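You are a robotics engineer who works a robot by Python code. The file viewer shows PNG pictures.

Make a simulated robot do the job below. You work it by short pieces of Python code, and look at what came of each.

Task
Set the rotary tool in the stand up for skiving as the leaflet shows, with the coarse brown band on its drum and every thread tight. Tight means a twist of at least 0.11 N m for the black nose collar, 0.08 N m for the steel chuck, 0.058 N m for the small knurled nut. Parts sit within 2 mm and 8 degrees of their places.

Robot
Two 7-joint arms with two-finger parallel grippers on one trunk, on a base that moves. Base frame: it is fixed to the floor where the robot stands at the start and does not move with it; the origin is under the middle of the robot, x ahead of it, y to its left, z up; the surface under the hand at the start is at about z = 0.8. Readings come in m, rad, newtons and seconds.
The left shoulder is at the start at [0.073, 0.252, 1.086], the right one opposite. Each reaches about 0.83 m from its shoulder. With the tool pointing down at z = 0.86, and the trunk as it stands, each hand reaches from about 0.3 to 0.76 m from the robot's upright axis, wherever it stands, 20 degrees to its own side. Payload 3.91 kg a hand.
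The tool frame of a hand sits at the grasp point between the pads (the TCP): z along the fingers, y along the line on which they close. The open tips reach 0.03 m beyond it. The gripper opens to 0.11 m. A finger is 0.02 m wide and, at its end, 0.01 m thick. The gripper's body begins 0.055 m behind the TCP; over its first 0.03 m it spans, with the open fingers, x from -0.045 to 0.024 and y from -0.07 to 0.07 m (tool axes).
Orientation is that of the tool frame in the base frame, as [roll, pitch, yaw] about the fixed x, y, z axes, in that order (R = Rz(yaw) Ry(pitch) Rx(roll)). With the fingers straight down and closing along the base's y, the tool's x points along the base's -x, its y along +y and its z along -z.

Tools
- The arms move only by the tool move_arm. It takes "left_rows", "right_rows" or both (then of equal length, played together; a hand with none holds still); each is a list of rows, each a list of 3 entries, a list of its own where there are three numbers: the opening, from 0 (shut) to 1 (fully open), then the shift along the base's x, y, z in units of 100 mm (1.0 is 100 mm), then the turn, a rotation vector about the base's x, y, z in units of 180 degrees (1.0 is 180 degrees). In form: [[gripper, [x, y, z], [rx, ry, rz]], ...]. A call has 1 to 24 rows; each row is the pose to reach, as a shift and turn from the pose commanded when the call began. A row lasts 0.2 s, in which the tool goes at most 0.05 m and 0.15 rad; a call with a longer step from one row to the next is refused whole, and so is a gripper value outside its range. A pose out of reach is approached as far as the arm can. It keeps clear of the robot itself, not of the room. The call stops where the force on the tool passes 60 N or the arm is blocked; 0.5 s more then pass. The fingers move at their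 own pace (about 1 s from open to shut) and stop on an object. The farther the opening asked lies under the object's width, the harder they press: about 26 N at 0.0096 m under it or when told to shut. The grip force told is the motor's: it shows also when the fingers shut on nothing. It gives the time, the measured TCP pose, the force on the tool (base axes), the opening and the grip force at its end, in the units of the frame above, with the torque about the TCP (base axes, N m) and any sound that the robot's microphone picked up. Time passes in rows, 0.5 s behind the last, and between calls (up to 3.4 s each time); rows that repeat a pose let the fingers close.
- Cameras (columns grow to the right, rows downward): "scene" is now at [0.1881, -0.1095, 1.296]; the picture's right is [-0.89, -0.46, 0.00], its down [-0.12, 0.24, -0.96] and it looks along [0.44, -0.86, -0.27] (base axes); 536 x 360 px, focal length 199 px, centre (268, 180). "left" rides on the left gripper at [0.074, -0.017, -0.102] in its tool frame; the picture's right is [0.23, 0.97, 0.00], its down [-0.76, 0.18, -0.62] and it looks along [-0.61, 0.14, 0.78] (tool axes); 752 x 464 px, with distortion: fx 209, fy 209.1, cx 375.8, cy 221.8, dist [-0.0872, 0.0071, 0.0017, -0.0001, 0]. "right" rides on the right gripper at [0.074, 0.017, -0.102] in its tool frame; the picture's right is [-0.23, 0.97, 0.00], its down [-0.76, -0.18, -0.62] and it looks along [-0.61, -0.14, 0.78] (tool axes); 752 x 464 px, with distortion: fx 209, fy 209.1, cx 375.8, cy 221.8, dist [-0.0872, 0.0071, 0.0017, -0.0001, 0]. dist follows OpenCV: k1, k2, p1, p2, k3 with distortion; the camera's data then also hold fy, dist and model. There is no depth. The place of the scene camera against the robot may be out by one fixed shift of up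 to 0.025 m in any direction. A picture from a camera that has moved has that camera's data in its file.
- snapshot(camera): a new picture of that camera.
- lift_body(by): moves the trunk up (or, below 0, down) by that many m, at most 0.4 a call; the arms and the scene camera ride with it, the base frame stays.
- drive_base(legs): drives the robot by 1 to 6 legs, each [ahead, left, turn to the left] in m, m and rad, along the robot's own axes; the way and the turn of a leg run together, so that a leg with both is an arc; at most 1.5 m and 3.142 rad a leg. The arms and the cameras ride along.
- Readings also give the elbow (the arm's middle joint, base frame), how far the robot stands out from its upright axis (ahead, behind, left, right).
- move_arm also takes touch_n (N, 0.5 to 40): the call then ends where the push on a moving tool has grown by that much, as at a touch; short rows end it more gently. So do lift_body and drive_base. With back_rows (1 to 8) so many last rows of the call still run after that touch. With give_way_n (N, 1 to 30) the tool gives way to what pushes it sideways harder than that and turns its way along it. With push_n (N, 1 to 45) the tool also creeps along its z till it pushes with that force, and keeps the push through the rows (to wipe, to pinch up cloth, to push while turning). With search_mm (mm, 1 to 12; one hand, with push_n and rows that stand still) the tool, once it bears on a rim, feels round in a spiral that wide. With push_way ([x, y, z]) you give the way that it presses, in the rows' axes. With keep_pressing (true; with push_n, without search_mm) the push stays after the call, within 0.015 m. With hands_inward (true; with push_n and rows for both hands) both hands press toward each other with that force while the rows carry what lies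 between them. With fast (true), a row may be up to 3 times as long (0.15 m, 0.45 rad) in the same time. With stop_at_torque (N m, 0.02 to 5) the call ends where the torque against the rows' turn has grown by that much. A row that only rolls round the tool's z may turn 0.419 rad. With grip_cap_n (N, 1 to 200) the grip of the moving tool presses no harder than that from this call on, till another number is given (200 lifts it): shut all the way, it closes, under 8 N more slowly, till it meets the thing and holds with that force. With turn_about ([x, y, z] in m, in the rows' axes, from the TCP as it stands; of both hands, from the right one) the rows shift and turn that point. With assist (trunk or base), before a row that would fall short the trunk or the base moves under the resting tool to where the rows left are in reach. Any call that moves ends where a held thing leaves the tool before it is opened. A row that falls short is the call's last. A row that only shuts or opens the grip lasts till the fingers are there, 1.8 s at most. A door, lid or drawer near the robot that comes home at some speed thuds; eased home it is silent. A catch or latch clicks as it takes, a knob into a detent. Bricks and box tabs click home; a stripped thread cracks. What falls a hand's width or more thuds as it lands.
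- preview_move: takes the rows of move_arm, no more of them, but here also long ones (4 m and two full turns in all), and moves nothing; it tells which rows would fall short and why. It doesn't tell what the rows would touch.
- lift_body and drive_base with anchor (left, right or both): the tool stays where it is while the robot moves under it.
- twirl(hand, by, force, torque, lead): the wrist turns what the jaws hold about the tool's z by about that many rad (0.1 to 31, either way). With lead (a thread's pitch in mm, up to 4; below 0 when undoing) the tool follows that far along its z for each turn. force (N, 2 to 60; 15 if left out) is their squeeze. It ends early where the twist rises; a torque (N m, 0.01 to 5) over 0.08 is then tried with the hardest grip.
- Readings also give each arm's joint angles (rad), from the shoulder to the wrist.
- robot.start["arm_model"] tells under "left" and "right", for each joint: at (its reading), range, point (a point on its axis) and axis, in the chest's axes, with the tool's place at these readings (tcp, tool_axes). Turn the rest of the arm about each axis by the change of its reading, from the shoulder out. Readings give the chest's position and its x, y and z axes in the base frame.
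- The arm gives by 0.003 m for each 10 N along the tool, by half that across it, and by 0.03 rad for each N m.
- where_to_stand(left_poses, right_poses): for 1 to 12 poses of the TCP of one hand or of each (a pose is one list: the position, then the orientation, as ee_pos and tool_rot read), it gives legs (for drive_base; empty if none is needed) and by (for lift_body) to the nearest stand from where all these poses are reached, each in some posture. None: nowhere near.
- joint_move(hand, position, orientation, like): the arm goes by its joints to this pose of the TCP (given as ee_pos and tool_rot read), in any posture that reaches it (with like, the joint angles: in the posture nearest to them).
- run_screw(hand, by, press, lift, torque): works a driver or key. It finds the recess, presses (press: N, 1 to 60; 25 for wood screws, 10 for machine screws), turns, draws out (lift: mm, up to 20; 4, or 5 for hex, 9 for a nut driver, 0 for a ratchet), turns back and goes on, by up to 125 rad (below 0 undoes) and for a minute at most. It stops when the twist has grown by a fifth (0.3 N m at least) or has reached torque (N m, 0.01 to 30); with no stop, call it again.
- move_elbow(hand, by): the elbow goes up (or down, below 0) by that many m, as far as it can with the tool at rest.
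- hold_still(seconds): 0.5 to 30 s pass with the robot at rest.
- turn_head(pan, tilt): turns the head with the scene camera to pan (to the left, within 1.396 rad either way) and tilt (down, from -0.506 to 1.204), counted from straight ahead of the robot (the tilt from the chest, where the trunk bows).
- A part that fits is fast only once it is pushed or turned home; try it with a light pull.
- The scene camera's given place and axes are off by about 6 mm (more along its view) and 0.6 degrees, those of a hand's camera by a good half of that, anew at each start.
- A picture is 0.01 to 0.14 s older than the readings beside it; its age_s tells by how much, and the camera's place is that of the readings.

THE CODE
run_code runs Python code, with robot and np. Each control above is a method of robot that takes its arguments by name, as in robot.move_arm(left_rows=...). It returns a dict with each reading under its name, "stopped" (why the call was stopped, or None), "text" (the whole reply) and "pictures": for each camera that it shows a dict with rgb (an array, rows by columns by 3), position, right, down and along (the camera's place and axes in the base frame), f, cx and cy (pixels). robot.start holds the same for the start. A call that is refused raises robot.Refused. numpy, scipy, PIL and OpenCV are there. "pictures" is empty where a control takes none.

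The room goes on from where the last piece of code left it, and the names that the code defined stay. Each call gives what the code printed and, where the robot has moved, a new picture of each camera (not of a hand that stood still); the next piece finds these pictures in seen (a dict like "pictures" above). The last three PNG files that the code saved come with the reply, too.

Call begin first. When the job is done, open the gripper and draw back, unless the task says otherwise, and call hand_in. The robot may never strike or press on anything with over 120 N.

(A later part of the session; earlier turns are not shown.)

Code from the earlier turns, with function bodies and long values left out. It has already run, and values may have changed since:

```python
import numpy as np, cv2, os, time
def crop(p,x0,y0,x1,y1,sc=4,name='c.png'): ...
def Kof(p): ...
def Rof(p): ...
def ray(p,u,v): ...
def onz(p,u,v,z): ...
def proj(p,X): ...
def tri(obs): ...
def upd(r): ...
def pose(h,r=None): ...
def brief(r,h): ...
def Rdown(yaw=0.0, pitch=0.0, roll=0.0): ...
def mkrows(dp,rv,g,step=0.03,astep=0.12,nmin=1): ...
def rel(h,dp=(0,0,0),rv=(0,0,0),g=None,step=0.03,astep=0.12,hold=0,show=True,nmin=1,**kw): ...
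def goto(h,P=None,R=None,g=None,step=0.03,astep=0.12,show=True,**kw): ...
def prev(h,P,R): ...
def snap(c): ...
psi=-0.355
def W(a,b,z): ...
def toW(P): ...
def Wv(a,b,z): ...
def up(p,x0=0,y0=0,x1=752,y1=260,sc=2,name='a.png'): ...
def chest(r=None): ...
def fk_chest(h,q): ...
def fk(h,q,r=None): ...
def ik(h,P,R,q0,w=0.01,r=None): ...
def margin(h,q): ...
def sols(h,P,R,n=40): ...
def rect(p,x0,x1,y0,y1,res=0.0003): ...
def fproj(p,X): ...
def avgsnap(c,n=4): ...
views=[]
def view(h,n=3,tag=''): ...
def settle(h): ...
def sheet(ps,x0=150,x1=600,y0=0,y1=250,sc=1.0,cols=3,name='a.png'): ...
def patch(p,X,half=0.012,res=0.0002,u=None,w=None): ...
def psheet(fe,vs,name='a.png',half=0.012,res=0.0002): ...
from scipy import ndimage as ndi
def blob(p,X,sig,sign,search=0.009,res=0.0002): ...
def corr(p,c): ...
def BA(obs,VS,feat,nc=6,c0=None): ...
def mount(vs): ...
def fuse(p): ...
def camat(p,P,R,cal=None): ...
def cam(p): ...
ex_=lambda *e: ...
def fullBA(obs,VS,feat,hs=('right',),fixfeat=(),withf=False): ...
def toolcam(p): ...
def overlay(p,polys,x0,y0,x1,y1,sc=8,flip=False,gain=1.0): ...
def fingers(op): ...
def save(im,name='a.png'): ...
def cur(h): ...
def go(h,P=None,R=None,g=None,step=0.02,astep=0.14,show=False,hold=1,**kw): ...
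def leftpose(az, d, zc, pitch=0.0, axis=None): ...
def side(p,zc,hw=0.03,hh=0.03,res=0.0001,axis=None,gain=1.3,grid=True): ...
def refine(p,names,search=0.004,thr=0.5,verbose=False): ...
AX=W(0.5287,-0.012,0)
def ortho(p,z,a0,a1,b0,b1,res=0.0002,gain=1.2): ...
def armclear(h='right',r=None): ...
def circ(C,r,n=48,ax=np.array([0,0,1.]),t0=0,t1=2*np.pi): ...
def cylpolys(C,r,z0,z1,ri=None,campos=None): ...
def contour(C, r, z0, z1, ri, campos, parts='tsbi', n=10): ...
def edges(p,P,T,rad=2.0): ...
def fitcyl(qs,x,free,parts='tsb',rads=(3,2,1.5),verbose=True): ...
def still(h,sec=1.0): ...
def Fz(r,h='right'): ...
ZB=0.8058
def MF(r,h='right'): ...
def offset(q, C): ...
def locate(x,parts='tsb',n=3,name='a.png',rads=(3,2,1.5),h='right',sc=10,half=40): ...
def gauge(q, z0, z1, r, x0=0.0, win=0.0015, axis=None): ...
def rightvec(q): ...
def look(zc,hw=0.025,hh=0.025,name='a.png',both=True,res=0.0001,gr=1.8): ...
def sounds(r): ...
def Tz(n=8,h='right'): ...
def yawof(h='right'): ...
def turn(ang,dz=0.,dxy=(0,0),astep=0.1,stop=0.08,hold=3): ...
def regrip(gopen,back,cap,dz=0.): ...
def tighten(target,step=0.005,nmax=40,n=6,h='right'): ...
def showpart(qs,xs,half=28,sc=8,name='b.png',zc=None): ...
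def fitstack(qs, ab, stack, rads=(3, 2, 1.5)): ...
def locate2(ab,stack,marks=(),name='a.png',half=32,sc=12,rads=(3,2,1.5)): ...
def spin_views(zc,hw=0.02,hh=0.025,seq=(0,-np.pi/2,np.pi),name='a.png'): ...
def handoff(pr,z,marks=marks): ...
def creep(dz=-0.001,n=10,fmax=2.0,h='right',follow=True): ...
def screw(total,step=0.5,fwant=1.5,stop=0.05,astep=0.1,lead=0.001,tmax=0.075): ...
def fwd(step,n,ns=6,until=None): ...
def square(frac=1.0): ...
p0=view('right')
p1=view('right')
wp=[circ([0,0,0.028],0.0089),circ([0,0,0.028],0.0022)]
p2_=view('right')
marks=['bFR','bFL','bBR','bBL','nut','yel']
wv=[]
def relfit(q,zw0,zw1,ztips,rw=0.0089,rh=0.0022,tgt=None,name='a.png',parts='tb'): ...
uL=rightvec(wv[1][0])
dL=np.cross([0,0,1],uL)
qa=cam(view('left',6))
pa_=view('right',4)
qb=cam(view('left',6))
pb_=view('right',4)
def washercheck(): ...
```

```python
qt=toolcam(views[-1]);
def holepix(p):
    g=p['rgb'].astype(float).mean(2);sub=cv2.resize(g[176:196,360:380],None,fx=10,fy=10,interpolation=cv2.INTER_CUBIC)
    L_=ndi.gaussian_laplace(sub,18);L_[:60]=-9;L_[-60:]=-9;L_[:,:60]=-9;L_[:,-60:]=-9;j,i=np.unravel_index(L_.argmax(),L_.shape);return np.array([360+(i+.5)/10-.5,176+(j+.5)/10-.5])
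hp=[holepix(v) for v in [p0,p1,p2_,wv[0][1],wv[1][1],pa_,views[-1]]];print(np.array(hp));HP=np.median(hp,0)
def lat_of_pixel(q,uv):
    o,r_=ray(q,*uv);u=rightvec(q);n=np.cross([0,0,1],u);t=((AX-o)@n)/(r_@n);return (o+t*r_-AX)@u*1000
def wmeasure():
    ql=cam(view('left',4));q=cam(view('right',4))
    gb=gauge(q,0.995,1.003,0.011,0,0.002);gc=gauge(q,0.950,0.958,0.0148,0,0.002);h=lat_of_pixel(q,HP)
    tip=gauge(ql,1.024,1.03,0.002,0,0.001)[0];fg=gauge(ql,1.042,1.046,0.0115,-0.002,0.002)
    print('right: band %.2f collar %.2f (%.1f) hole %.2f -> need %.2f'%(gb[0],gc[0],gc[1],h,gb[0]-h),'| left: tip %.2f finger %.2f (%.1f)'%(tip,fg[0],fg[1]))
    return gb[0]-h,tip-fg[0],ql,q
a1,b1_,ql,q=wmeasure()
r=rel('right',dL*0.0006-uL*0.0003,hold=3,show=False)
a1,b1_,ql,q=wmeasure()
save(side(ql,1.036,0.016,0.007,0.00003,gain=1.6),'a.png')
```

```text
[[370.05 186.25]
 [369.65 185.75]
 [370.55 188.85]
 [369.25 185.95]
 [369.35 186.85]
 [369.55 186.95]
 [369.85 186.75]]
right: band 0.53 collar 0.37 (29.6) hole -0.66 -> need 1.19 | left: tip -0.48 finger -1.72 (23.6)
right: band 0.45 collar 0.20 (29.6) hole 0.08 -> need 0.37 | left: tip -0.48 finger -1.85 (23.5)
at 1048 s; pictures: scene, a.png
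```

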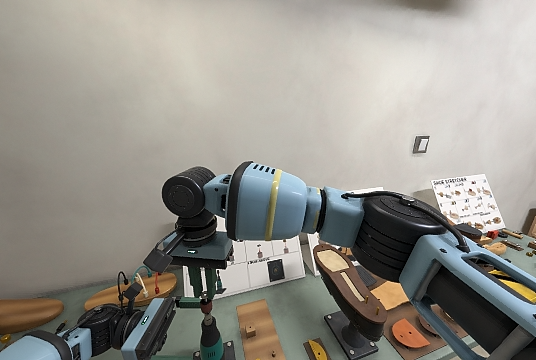

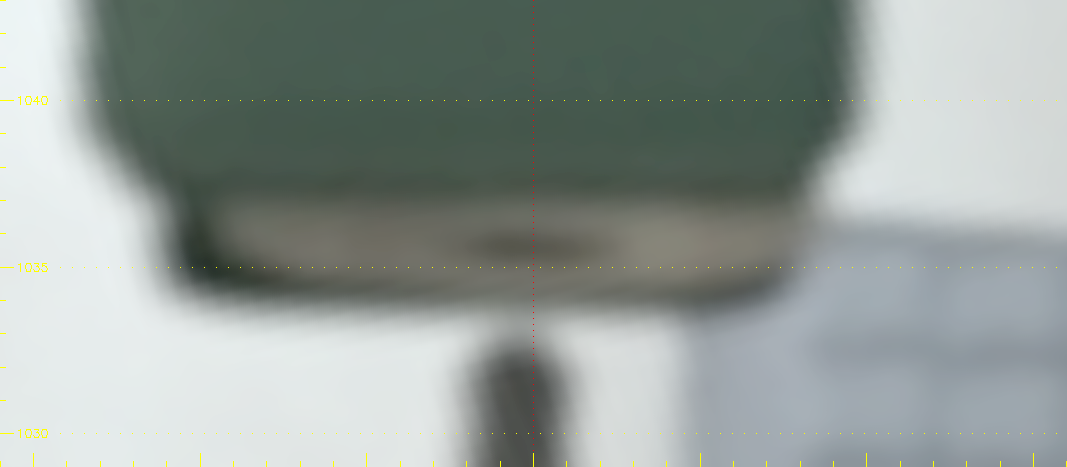

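```python
r=rel('right',dL*0.0001-uL*0.0002,hold=2,show=False)
r=creep(-0.0005,n=4,fmax=1.0,follow=False)
a1,b1_,ql,q=wmeasure()
if abs(a1)<0.6 and MF(r)[2]<1: r=creep(-0.0005,n=8,fmax=1.0,follow=False)
a1,b1_,ql,q=wmeasure()
save(side(ql,1.031,0.016,0.01,0.00003,gain=1.6),'a.png')
save(overlay(toolcam(q),wp,345,160,400,215,10,gain=1.5),'b.png')
```

```text
-0.5 [ 0.13 -0.52 -0.23] [0.03, -0.01, -0.01] z 1.0656 1.065  
-1.0 [-0.01  0.08  0.31] [-0.01, -0.01, 0.07] z 1.0638 1.0637  
-1.5 [-0.17 -0.06 -0.08] [0.01, 0.0, 0.01] z 1.0638 1.0637  
-2.0 [ 0.07 -0.21  0.02] [0.01, -0.02, 0.01] z 1.0626 1.0628  
right: band 0.83 collar 0.55 (29.3) hole 0.51 -> need 0.32 | left: tip -0.48 finger -1.80 (23.5)
-0.5 [-0.02  0.15  0.2 ] [-0.03, 0.0, -0.04] z 1.0626 1.0628  
-1.0 [-0.12 -0.02  0.09] [-0.01, -0.04, -0.01] z 1.0625 1.0611  
-1.5 [ 0.07  0.08 -0.08] [0.05, 0.01, -0.03] z 1.0621 1.0618  
-2.0 [-0.06  0.03 -0.21] [-0.01, 0.02, 0.03] z 1.0622 1.0618  
-2.5 [-0.27  0.21 -0.17] [-0.01, 0.01, 0.0] z 1.0608 1.0607  
-3.0 [ 0.05 -0.05 -0.03] [0.01, 0.0, -0.03] z 1.0609 1.0607  
-3.5 [-0.14 -0.22 -0.08] [0.01, 0.04, 0.0] z 1.0609 1.0607  
-4.0 [0.32 0.08 0.09] [0.02, 0.0, -0.01] z 1.0597 1.0597  
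right: band -0.42 collar -0.75 (29.0) hole -0.51 -> need 0.09 | left: tip -0.48 finger -2.48 (23.4)
at 1062 s; pictures: scene, right, a.png, b.png
```

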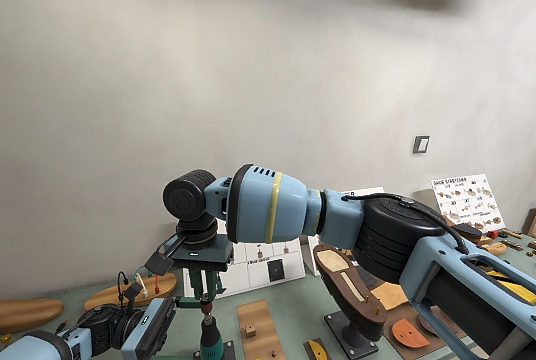

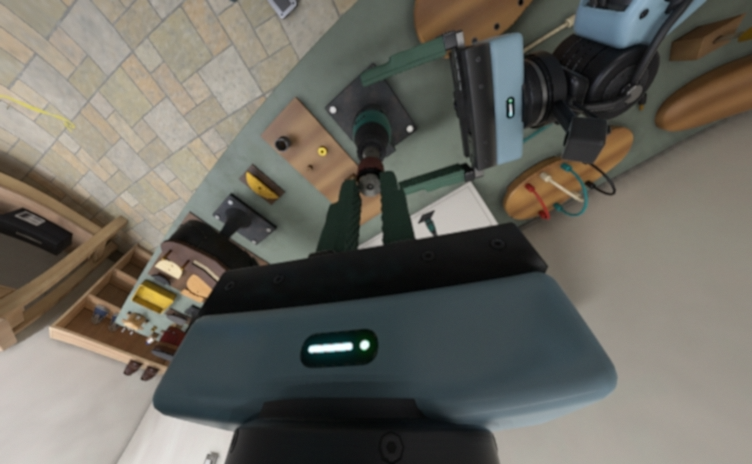

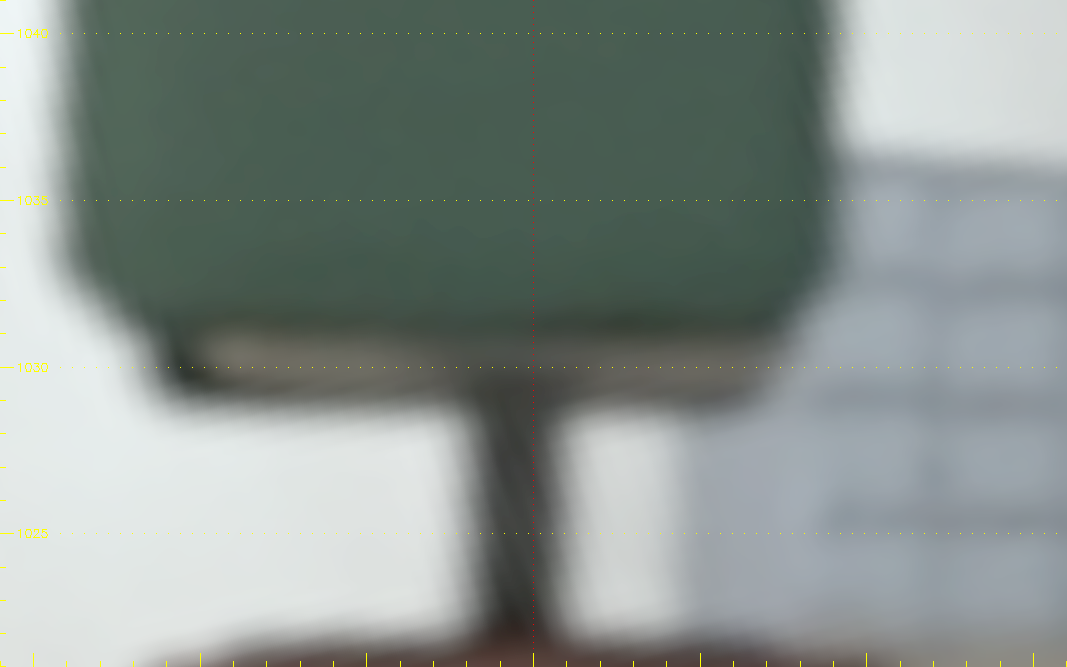

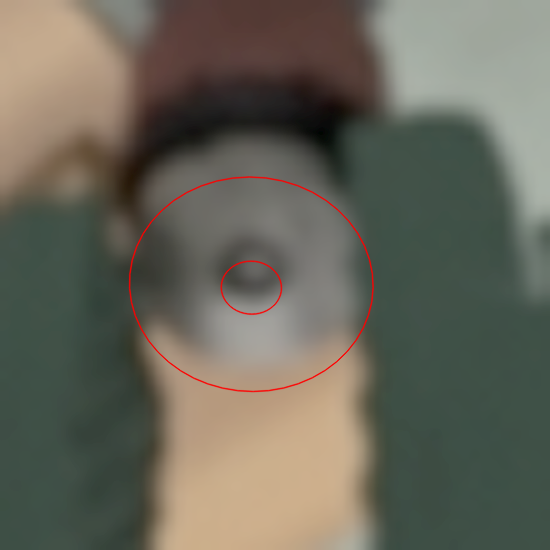

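```python
r=rel('right',uL*0.0002,hold=1,show=False)
r=creep(-0.0007,n=16,fmax=1.3)
if MF(r)[2]>1.3:
    ql=cam(view('left',4));save(side(ql,1.025,0.02,0.015,0.00005,gain=1.6),'b.png')
```

```text
-0.7 [-0.01  0.13  0.12] [0.01, 0.04, -0.03] z 1.0598 1.0597  
-1.4 [ 0.25  0.04 -0.15] [0.02, 0.02, 0.01] z 1.0581 1.0571  
-2.1 [0.4  0.   0.38] [0.02, -0.04, 0.01] z 1.0577 1.0566  
-2.8 [0.49 0.   0.08] [0.01, 0.01, -0.03] z 1.0558 1.0556  
-3.5 [-0.05 -0.01 -0.17] [-0.02, 0.02, -0.03] z 1.0568 1.0557  
-4.2 [ 0.17  0.   -0.14] [0.0, -0.01, 0.01] z 1.0563 1.0547  
-4.9 [-0.12 -0.16  0.09] [0.0, -0.02, -0.02] z 1.0554 1.0531  
-5.6 [ 0.29  0.29 -0.36] [-0.06, 0.0, -0.01] z 1.0554 1.0531  
-6.3 [-0.06 -0.05 -0.54] [-0.03, 0.03, -0.02] z 1.054 1.0526  
-7.0 [ 0.07  0.09 -0.22] [0.01, -0.01, 0.0] z 1.054 1.0526  
-7.7 [0.12 0.48 0.28] [0.01, -0.02, 0.03] z 1.0527 1.0513  
-8.4 [0.07 0.02 2.28] [0.0, -0.01, 0.01] z 1.0527 1.0518
at 1076 s; pictures: scene, right, b.png
```

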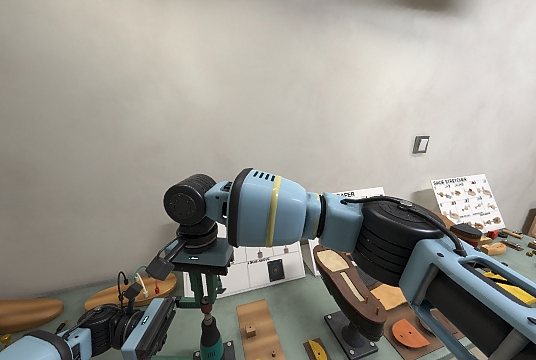

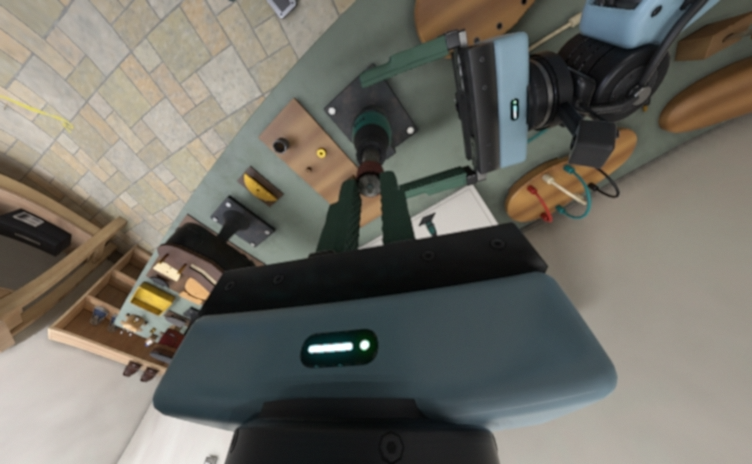

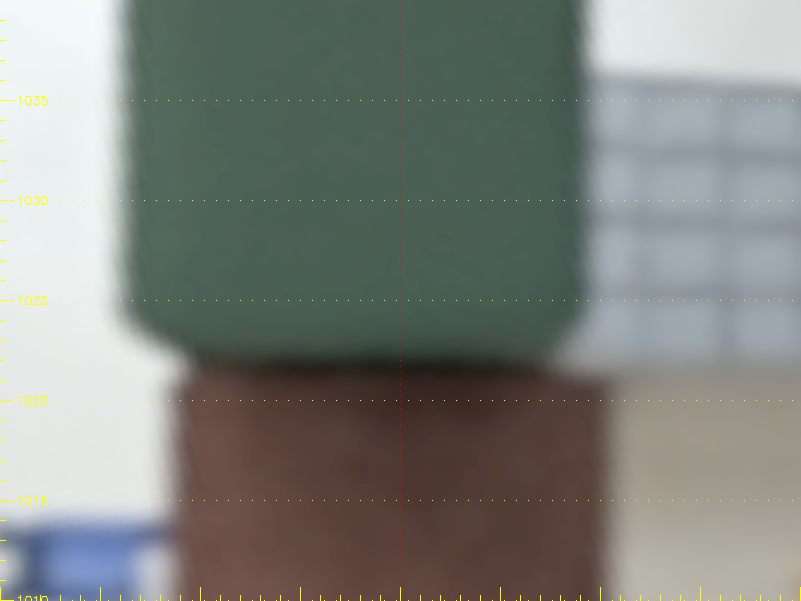

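```python
r=rel('right',(0,0,0.0007),hold=3,show=False);print(MF(r))
r=rel('right',g=0.26,hold=3,show=False);print(MF(r),sounds(r))
r=rel('right',(0,0,0.05),step=0.007)
ql,qr=look(1.022,0.016,0.016,gr=1.4,name='b.png',res=0.00005)
nut=[(0.0069,ZB,0.8159,0.002,'tsb')]
r=go('right',W(0.517,-0.125,1.10),Rdown(psi+1.57),g=0.23)
r=go('right',W(0.517,-0.122,0.90),Rdown(psi+1.57),step=0.02)
r=go('right',W(0.5169,-0.1114,0.862),Rdown(psi+1.57),show=True,step=0.008,touch_n=3);armclear()
d,q,ab=locate2([0.5169,-0.1114],nut,['nut'])
```

```text
[0.4 0.  0.8]
[0.16 0.04 0.2 ] []
right t 1080.2 pos [0.4275, -0.3701, 1.1026] rot [3.14, 0.003, 2.368] F [-0.1, -0.1, -0.2] T [-0.01, -0.01, -0.01] open 0.0289 gf 0.1 stopped None ["right joints allow a turn about the tool's z of: [1.396, -4.538]"]
right t 1088.2 pos [0.3806, -0.4565, 0.8642] rot [3.134, -0.001, -1.928] F [0.1, 0.8, -0.7] T [0.01, 0.01, -0.02] open 0.026 gf 0.1 stopped None ["right joints allow a turn about the tool's z of: [3.491, -2.443]"]
q [1.747, 0.447, -1.6, 1.525, 1.375, -1.44, -0.473] elbow [ 0.3545 -0.3679  1.1009] forearm axis to shoe axis 0.166
part [ 0.5169 -0.1113] res 0.09 TCP [ 0.5167 -0.1125  0.864 ] tilt [-0.0066  0.0012] offset mm (bench) [0.49 1.21 0.  ]
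at 1088 s; pictures: scene, right, b.png, a.png
```

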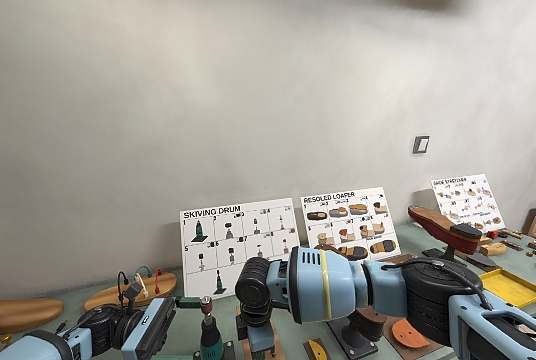

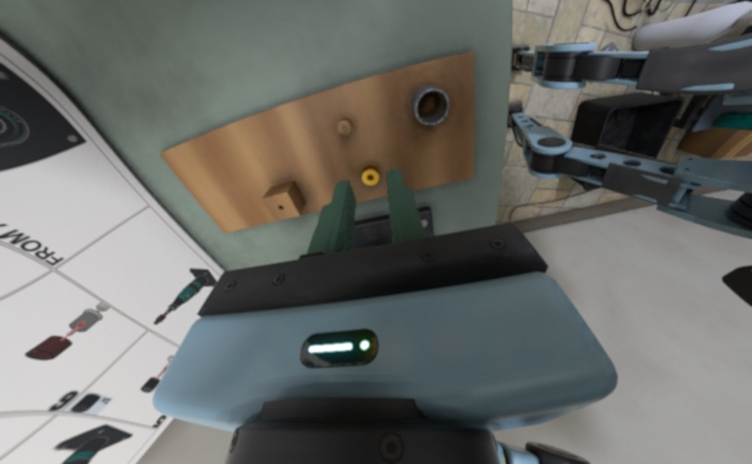

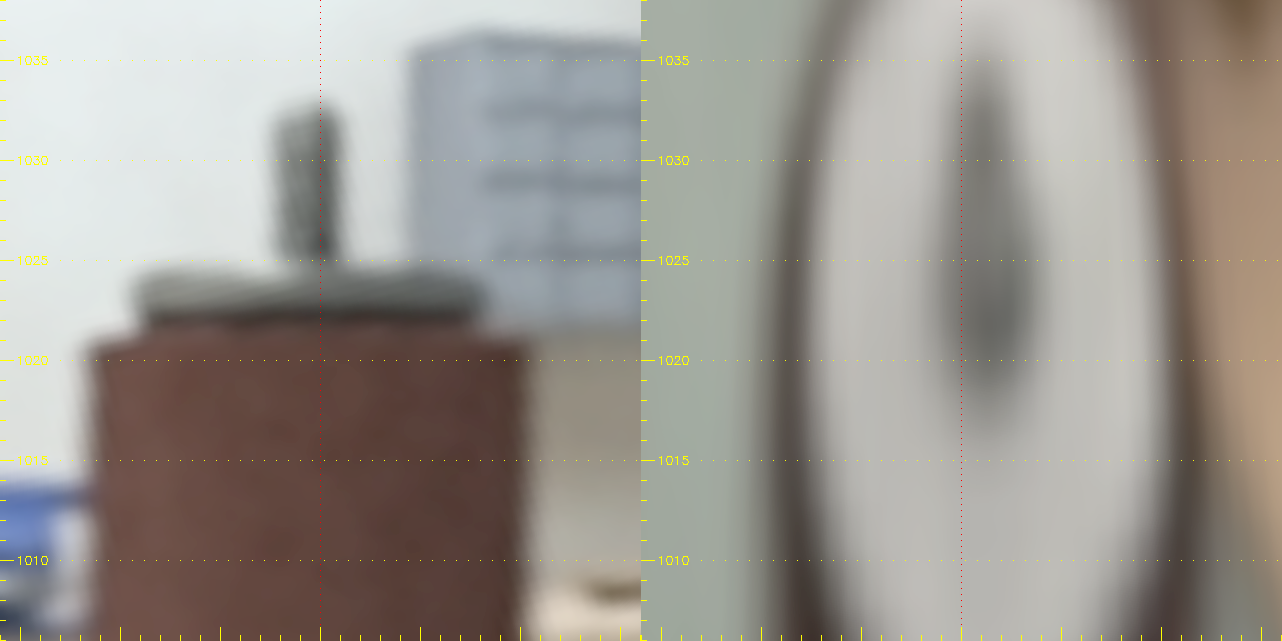

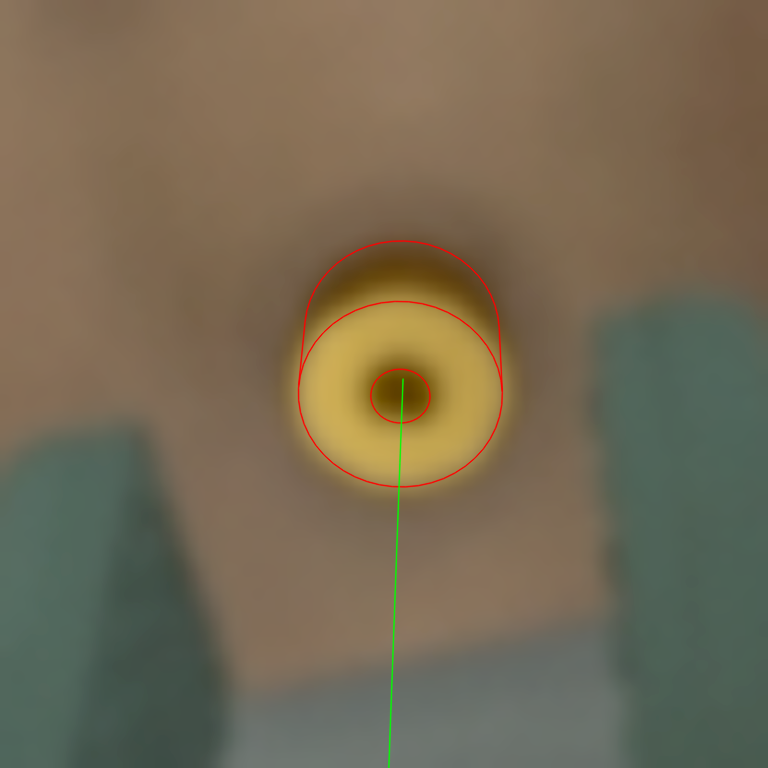

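```python
nut=[(0.0071,ZB,0.8159,0.002,'tsbi')]
rv=square(0.8)
r=rel('right',d*0.8-np.cross(rv,[0,0,-0.048])+[0,0,0.842-q['Pf'][2]],rv=rv,step=0.004,hold=3,touch_n=2.5)
d,q,ab=locate2(ab,nut,['nut'],name=None,rads=(2,1.5))
r=rel('right',d*0.8+[0,0,0.8385-q['Pf'][2]],step=0.002,hold=3,touch_n=2.5)
d,q,ab=locate2(ab,nut,['nut'],rads=(2,1.5))
```

```text
right t 1090.2 pos [0.3806, -0.4567, 0.8409] rot [-3.137, 0.003, -1.927] F [0.0, -0.6, -0.4] T [-0.02, -0.03, -0.03] open 0.026 gf 0.0 stopped None ["right joints allow a turn about the tool's z of: [3.84, -2.443]"]
part [ 0.5164 -0.1114] res 0.35 TCP [ 0.5164 -0.1117  0.8415] tilt [0.0052 0.0017] offset mm (bench) [-0.11  0.23  0.  ]
right t 1091.4 pos [0.382, -0.4569, 0.8389] rot [-3.137, 0.003, -1.927] F [-0.5, -0.3, -0.4] T [-0.01, 0.02, 0.0] open 0.026 gf 0.0 stopped None ["right joints allow a turn about the tool's z of: [4.014, -2.443]"]
part [ 0.5161 -0.1114] res 0.29 TCP [ 0.5166 -0.1121  0.8388] tilt [0.0044 0.0017] offset mm (bench) [-0.64  0.72  0.  ]
at 1091 s; pictures: scene, right, a.png
```

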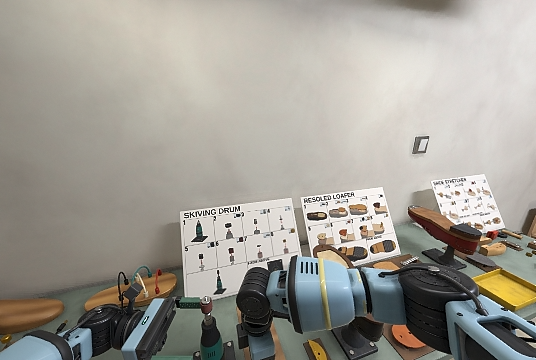

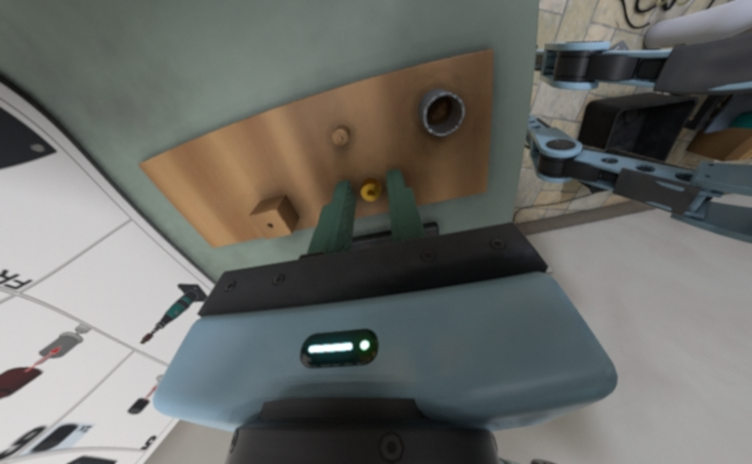

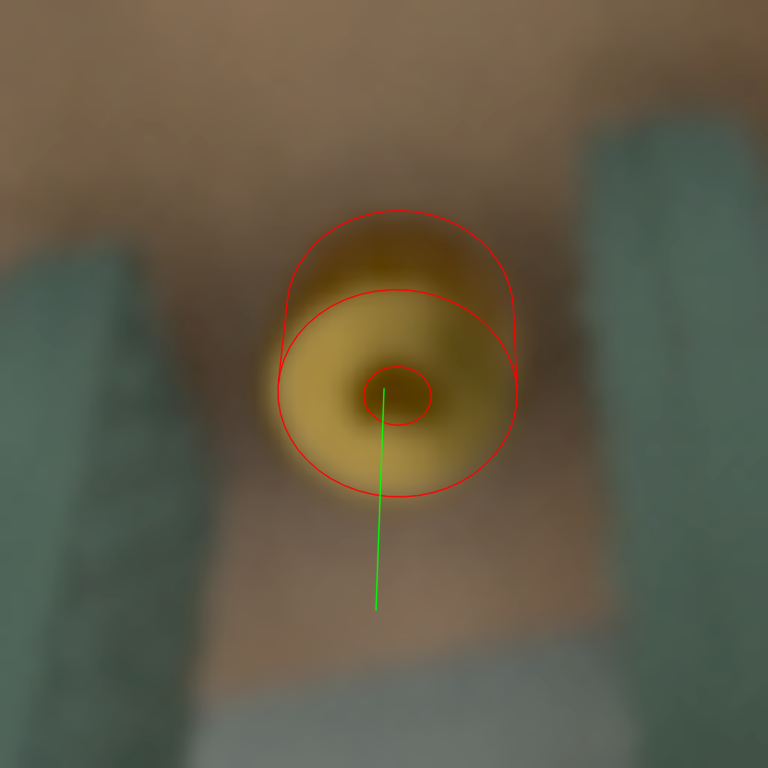

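```python
r=rel('right',Wv(-0.0003,0.0002,0),hold=2,show=False)
r=rel('right',g=0.0,hold=6,grip_cap_n=12);print(MF(r))
r=rel('right',Wv(0,-0.008,0.04),step=0.01,touch_n=4)
r=go('right',W(0.517,-0.125,1.10),Rdown(psi+1.57),step=0.02)
r=go('right',AX+[0,0,1.088],Rdown(psi+2.72),step=0.015)
r=go('right',AX+[0,0,1.0725],Rdown(psi+2.72),show=True,step=0.005,touch_n=2.5)
marks=['bFR','bFL','bBR','bBL','yel']
ims=[];im2=[]
for dy in (0,-np.pi/2,-np.pi/2):
    if dy: r=rel('right',rv=(0,0,dy),astep=0.3,hold=3,show=False)
    ql=cam(view('left',4));pr=view('right',4)
    print('nut',gauge(ql,1.0405,1.042,0.007,0,0.002),'top',gauge(ql,1.026,1.031,0.002,0,0.001));d,q=handoff(pr,1.04,marks)
    ims.append(side(q,1.03,0.016,0.03,0.0001,gain=1.6));im2.append(side(ql,1.037,0.014,0.014,0.00006,gain=1.4))
save(np.hstack(ims),'b.png');save(np.hstack(im2))
```

```text
right t 1094.5 pos [0.3821, -0.4576, 0.8395] rot [-3.137, 0.003, -1.927] F [0.7, 0.2, 1.3] T [0.01, -0.01, 0.0] open 0.0141 gf 9.8 stopped None ["right joints allow a turn about the tool's z of: [4.014, -2.443]"]
[-0.09 -0.12  0.07]
right t 1096.6 pos [0.3776, -0.4637, 0.8786] rot [-3.137, 0.003, -1.927] F [-1.2, 0.2, -0.8] T [0.0, -0.02, 0.01] open 0.0141 gf 9.7 stopped None ["right joints allow a turn about the tool's z of: [3.491, -2.443]"]
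right t 1102.9 pos [0.4261, -0.3681, 1.073] rot [-3.139, 0.004, -0.775] F [-1.8, -0.2, 0.4] T [-0.02, 0.02, -0.01] open 0.0141 gf 10.0 stopped None ["right joints allow a turn about the tool's z of: [4.538, -1.396]"]
nut [  0.02  17.85 135.65  75.28] top [ -0.52   3.15 168.95 175.45]
yaw 2.72 4 TCP [ 0.5267 -0.0125  1.0735] to axis mm [2.14 0.4  0.  ] along left-right -1.79 depth -1.23 tilt [-0.0012  0.0048]
nut [  0.52  13.85 114.12 116.7 ] top [ -0.48   3.05 186.65 186.26]
yaw 1.15 4 TCP [ 0.5271 -0.012   1.0729] to axis mm [1.53 0.05 0.  ] along left-right -1.38 depth -0.67 tilt [ 0.0003 -0.0021]
nut [  0.02  17.85 200.59  58.97] top [ -0.52   3.15 178.11 183.64]
yaw -0.42 3 TCP [ 0.5277 -0.0123  1.0727] to axis mm [1.09 0.35 0.  ] along left-right -0.85 depth -0.76 tilt [-0.0045 -0.0009]
at 1107 s; pictures: scene, right, b.png, a.png
```

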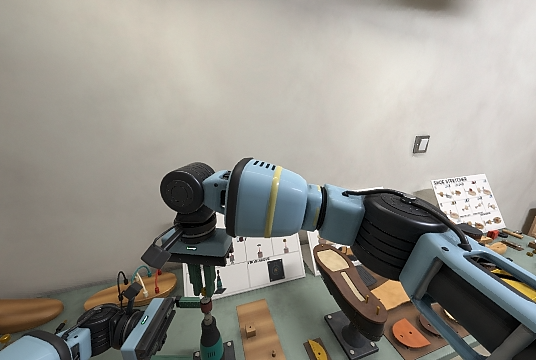

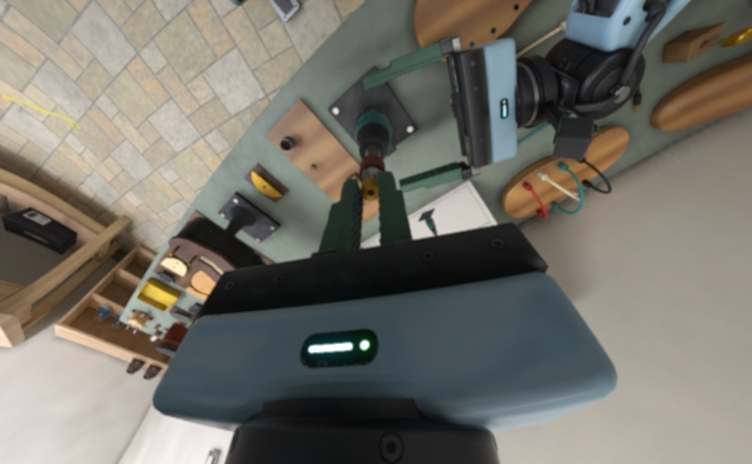

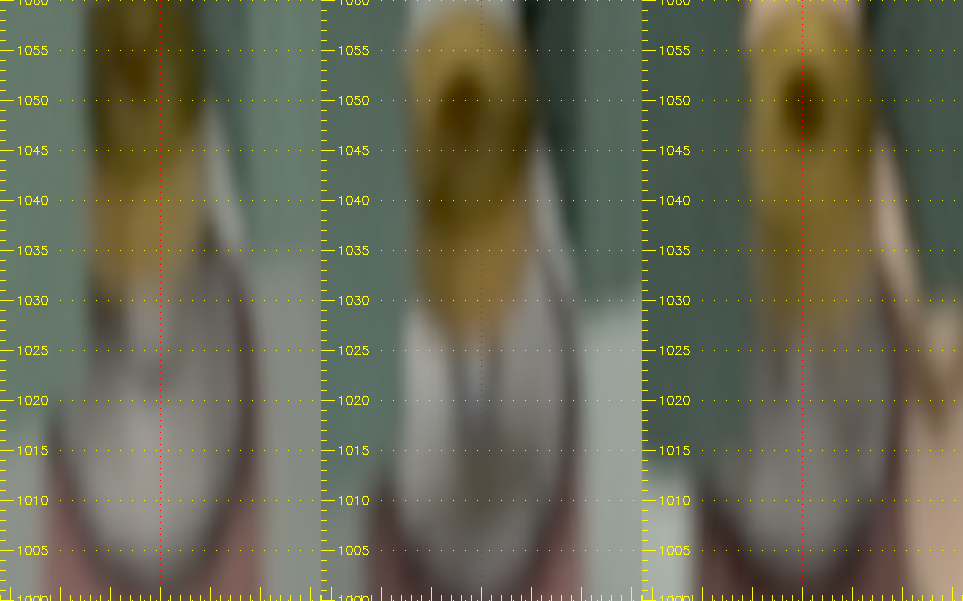

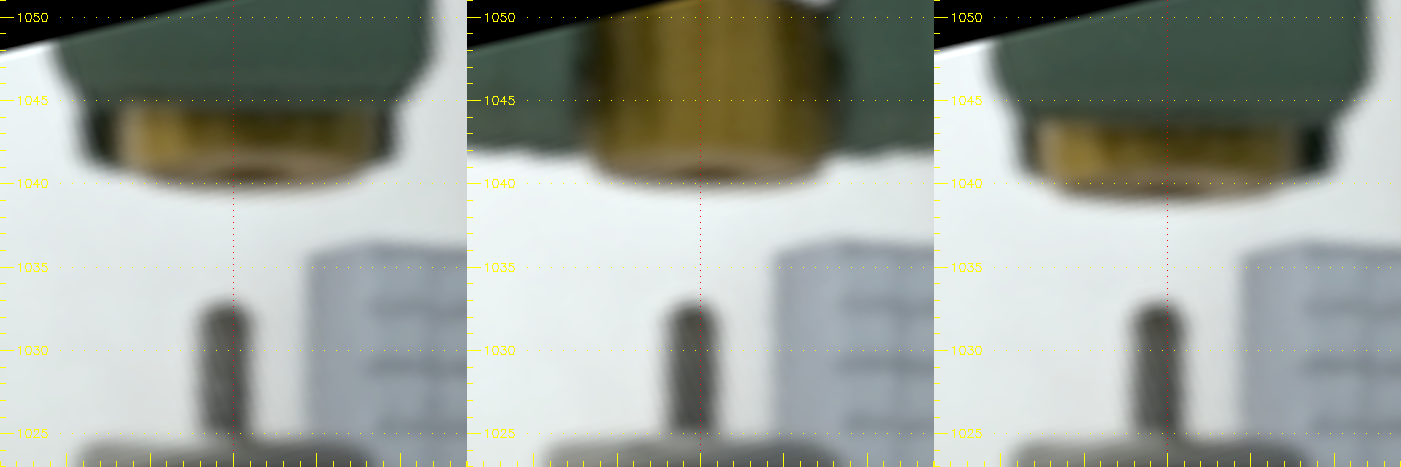

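```python
def nuthole(p):
    g=p['rgb'].astype(float)[...,:2].mean(2);sub=cv2.resize(g[182:202,360:380],None,fx=10,fy=10,interpolation=cv2.INTER_CUBIC)
    L_=ndi.gaussian_laplace(sub,18);L_[:60]=-9;L_[-60:]=-9;L_[:,:60]=-9;L_[:,-60:]=-9;j,i=np.unravel_index(L_.argmax(),L_.shape);return np.array([360+(i+.5)/10-.5,182+(j+.5)/10-.5])
print([nuthole(v) for v in views[-6:] if v['h']=='right']);HP=nuthole(views[-1])
r=rel('right',-uL*0.0013-dL*0.0007+[0,0,-0.005],rv=(0,0,3.14),astep=0.3,hold=3,show=False)
def nmeasure(zb):
    ql=cam(view('left',4));q=cam(view('right',4))
    gb=gauge(q,0.995,1.003,0.011,0,0.002);gc=gauge(q,0.950,0.958,0.0148,0,0.002);h=lat_of_pixel(q,HP)
    tip=gauge(ql,1.026,1.031,0.002,0,0.001)[0]
    im=side(ql,zb+0.0022,0.012,0.0005,0.00005,gain=1,grid=False).astype(float).mean(0);yel=im[:,0]-im[:,2]
    xs=(np.arange(len(yel))-len(yel)//2)*0.05;m=xs[yel>0.35*np.percentile(yel,75)];nc=(m.min()+m.max())/2
    u=rightvec(q);al=tip-nc;be=((gb[0]+gc[0])/2-h-al*(u@uL))/(u@dL)
    print('right: band %.2f (%.1f) collar %.2f (%.1f) hole %.2f | left: tip %.2f nut %.2f (%.1f) -> uL %.2f dL %.2f'%(gb[0],gb[1],gc[0],gc[1],h,tip,nc,m.max()-m.min(),al,be))
    save(np.hstack([side(ql,1.034,0.014,0.014,0.00006,gain=1.4),side(q,1.03,0.014,0.028,0.00012,gain=1.6)[:467]]))
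    return al,be
al,be=nmeasure(1.0357)
```

```text
[array([373.45, 195.45]), array([370.65, 193.05]), array([370.75, 192.55])]
right: band 0.12 (22.1) collar -0.70 (32.1) hole -0.64 | left: tip -0.43 nut -0.18 (15.8) -> uL -0.25 dL -0.29
at 1110 s; pictures: scene, right, a.png
```

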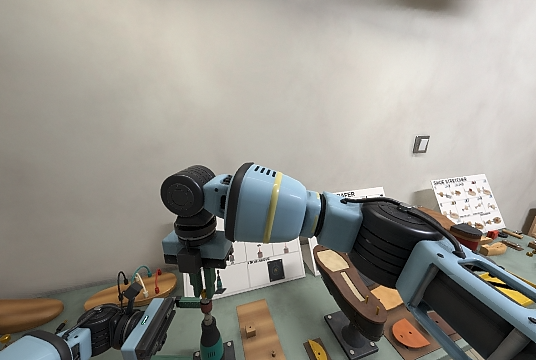

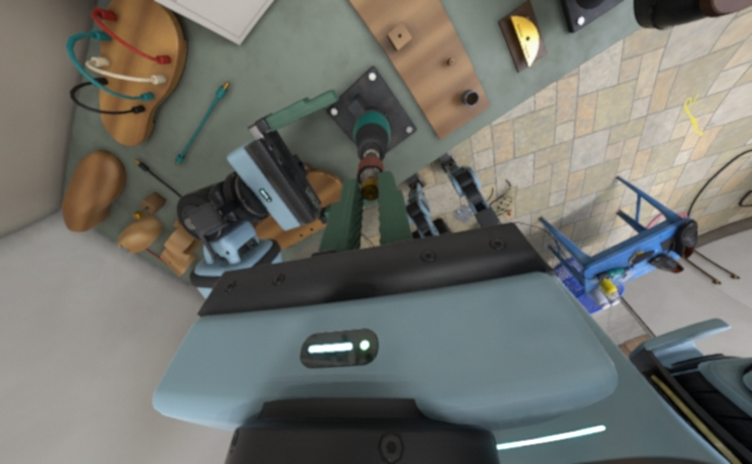

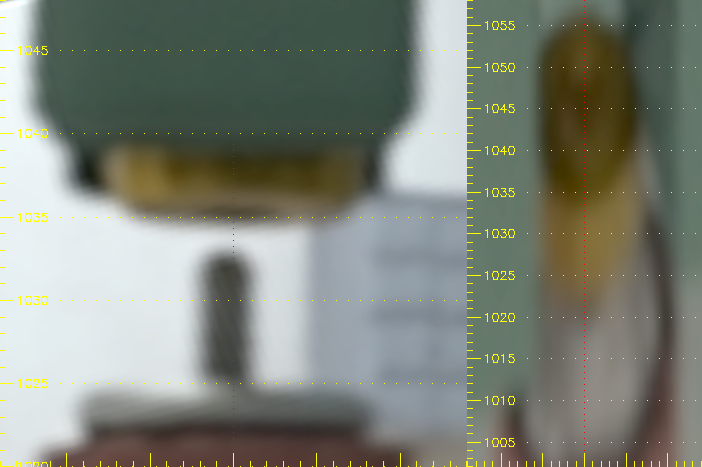

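```python
qt=toolcam(views[-1])
o,r_=ray(qt,369.6,186.7);Xw=o+r_*(0.029-o[2])/r_[2];o,r_=ray(qt,*HP);Xn=o+r_*(0.0222-o[2])/r_[2];print('washer hole in tool',Xw,'nut hole in tool',Xn)
HP=fproj(qt,np.array([-0.0004,0.5*(Xw[1]+0.0003),0.0222]))[0];print(HP)
def nmeasure(zb):
    ql=cam(view('left',4));q=cam(view('right',4))
    gb=gauge(q,0.995,1.003,0.011,0,0.002);gc=gauge(q,0.950,0.958,0.0148,0,0.0012);h=lat_of_pixel(q,HP)
    tip=gauge(ql,1.026,1.031,0.002,0,0.001)[0]
    im=side(ql,zb+0.0022,0.012,0.0005,0.00005,gain=1,grid=False).astype(float).mean(0);yel=im[:,0]-im[:,2]
    xs=(np.arange(len(yel))-len(yel)//2)*0.05;m=xs[yel>0.35*np.percentile(yel,75)];nc=(m.min()+m.max())/2
    u=rightvec(q);al=tip-nc;be=(gb[0]-h-al*(u@uL))/(u@dL)
    print('right: band %.2f (%.1f) collar %.2f (%.1f) hole %.2f | left: tip %.2f nut %.2f (%.1f) -> uL %.2f dL %.2f'%(gb[0],gb[1],gc[0],gc[1],h,tip,nc,m.max()-m.min(),al,be))
    handoff(views[-1],1.035,marks)
    save(np.hstack([side(ql,1.034,0.014,0.014,0.00006,gain=1.4),side(q,1.02,0.014,0.028,0.00012,gain=1.6)[:467]]))
    return al,be
al,be=nmeasure(1.0357)
```

```text
washer hole in tool [0.0008 0.0001 0.029 ] nut hole in tool [-0.0004  0.0008  0.0222]
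[369.931  192.7229]
right: band 0.17 (22.1) collar -0.35 (31.3) hole -0.06 | left: tip -0.43 nut -0.15 (15.8) -> uL -0.28 dL -0.16
yaw 2.72 4 TCP [ 0.5276 -0.0119  1.0679] to axis mm [0.94 0.02 0.  ] along left-right -0.85 depth -0.40 tilt [ 0.0026 -0.0032]
at 1110 s; pictures: a.png
```

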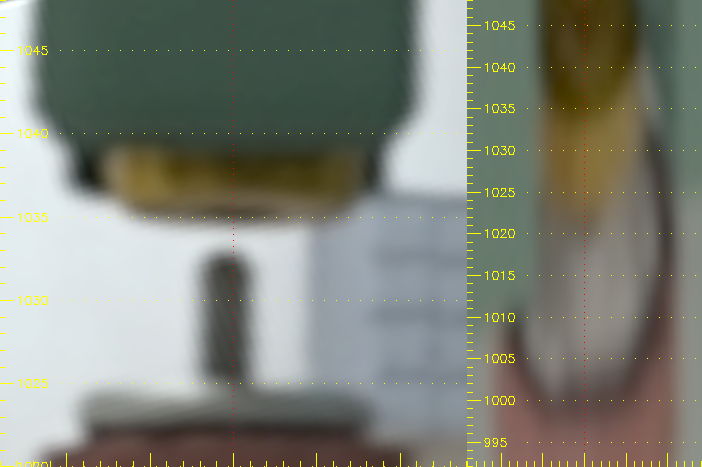

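```python
r=rel('right',-uL*0.00025-dL*0.00025,hold=2,show=False)
al,be=nmeasure(1.0357)
r=creep(-0.0006,n=22,fmax=1.5)
ql,qr=look(1.03,0.014,0.014,res=0.00006,name='b.png',gr=1.5)
```

```text
right: band 0.30 (22.2) collar -0.02 (30.9) hole 0.04 | left: tip -0.43 nut -0.15 (15.8) -> uL -0.28 dL -0.19
yaw 2.71 4 TCP [ 0.5275 -0.012   1.068 ] to axis mm [1.07 0.03 0.  ] along left-right -0.96 depth -0.47 tilt [ 0.003 -0.003]
-0.6 [ 0.11 -0.17 -0.19] [0.0, 0.01, 0.0] z 1.0684 1.0679  
-1.2 [-0.25 -0.07  0.05] [0.0, 0.0, -0.01] z 1.0669 1.0666  
-1.8 [-0.19 -0.07 -0.05] [0.03, 0.02, 0.01] z 1.0661 1.0657  
-2.4 [-0.13 -0.15 -0.15] [0.01, 0.01, 0.0] z 1.0661 1.0657  
-3.0 [-0.13 -0.22 -0.27] [-0.01, 0.0, -0.03] z 1.0654 1.0652  
-3.6 [ 0.43  0.03 -0.05] [0.01, -0.01, 0.0] z 1.064 1.0636  
-4.2 [ 0.04 -0.16 -0.04] [-0.01, 0.01, -0.03] z 1.064 1.0636  
-4.8 [-0.04 -0.05 -0.21] [0.04, -0.01, -0.02] z 1.064 1.0627  
-5.4 [-0.16  0.03 -0.17] [0.01, 0.0, 0.02] z 1.064 1.0627  
-6.0 [ 0.09  0.31 -0.27] [0.01, -0.01, 0.0] z 1.0625 1.0622  
-6.6 [-0.15 -0.19 -0.59] [-0.01, -0.01, -0.02] z 1.0625 1.0616  
-7.2 [ 0.44 -0.24 -0.36] [0.0, 0.0, -0.03] z 1.0609 1.0606  
-7.8 [-0.27 -1.53  0.46] [-0.01, -0.02, 0.0] z 1.0602 1.0589  
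-8.4 [-0.17 -0.5   0.05] [0.01, -0.02, -0.02] z 1.0602 1.059  
-9.0 [ 0.07 -0.4   2.28] [0.01, -0.03, -0.02] z 1.0602 1.0598
at 1127 s; pictures: scene, right, a.png, b.png
```

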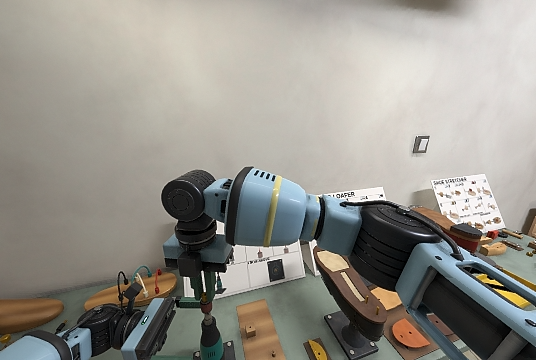

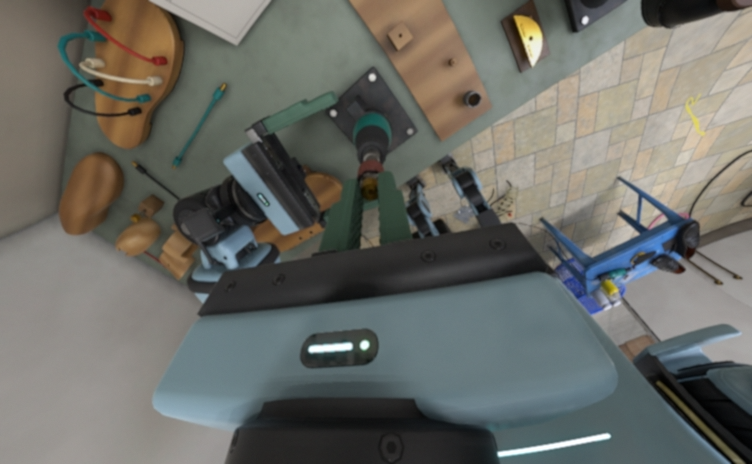

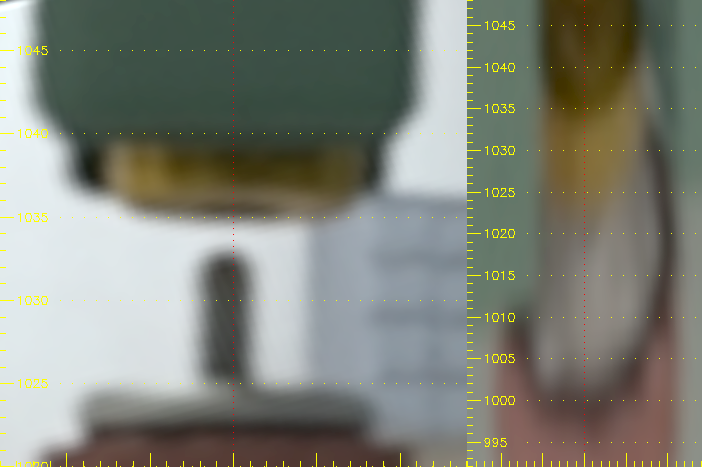

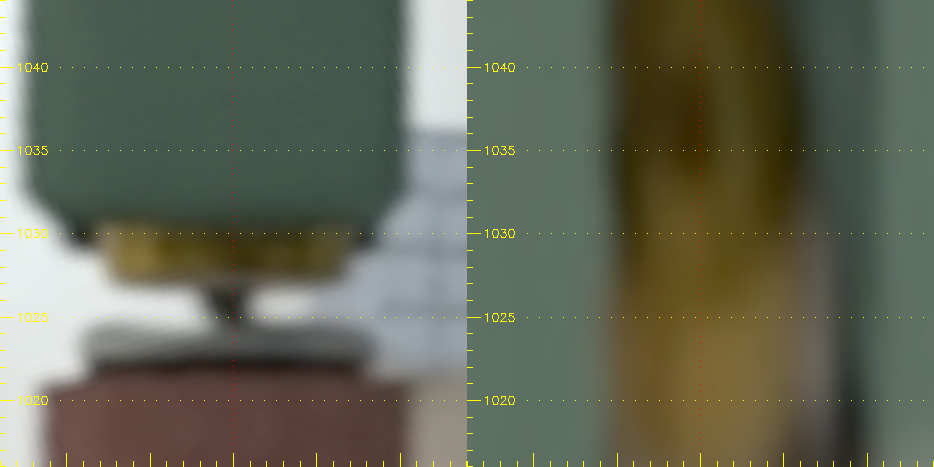

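```python
r=screw(4.3,step=0.43,stop=0.055,astep=0.07,fwant=1.2,lead=0.0007)
ql,qr=look(1.03,0.014,0.014,res=0.00006,gr=1.5)
```

```text
yaw 2.28 F [ 0.13 -0.25  2.29] T [0.0, -0.01, 0.01] z 1.0602 1.0603 op 0.014  
yaw 1.86 F [-0.72  0.36  2.21] T [0.03, -0.01, -0.02] z 1.0601 1.0595 op 0.014  
yaw 1.43 F [-0.15  0.02 -0.08] T [0.03, 0.0, 0.0] z 1.0604 1.0581 op 0.014  
yaw 1.00 F [-1.38 -0.97  2.37] T [-0.04, 0.05, 0.0] z 1.0603 1.0582 op 0.0139  
yaw 0.56 F [-0.82  0.18  2.49] T [-0.04, -0.02, 0.04] z 1.0602 1.0594 op 0.0138  
yaw 0.14 F [-2.    1.62  0.02] T [0.06, 0.05, 0.01] z 1.0602 1.0603 op 0.0138  
yaw -0.29 F [ 0.58  0.74 -0.21] T [0.01, 0.05, -0.03] z 1.0601 1.0602 op 0.0138  
yaw -0.72 F [ 2.12  2.54 -0.18] T [0.02, -0.04, -0.04] z 1.0601 1.0605 op 0.0138  
yaw -1.15 F [-0.09  0.25  0.18] T [0.02, 0.02, 0.0] z 1.0597 1.0587 op 0.0138  
yaw -1.59 F [0.13 0.03 2.19] T [-0.01, 0.0, -0.02] z 1.0596 1.0597 op 0.0138
at 1148 s; pictures: scene, right, a.png
```

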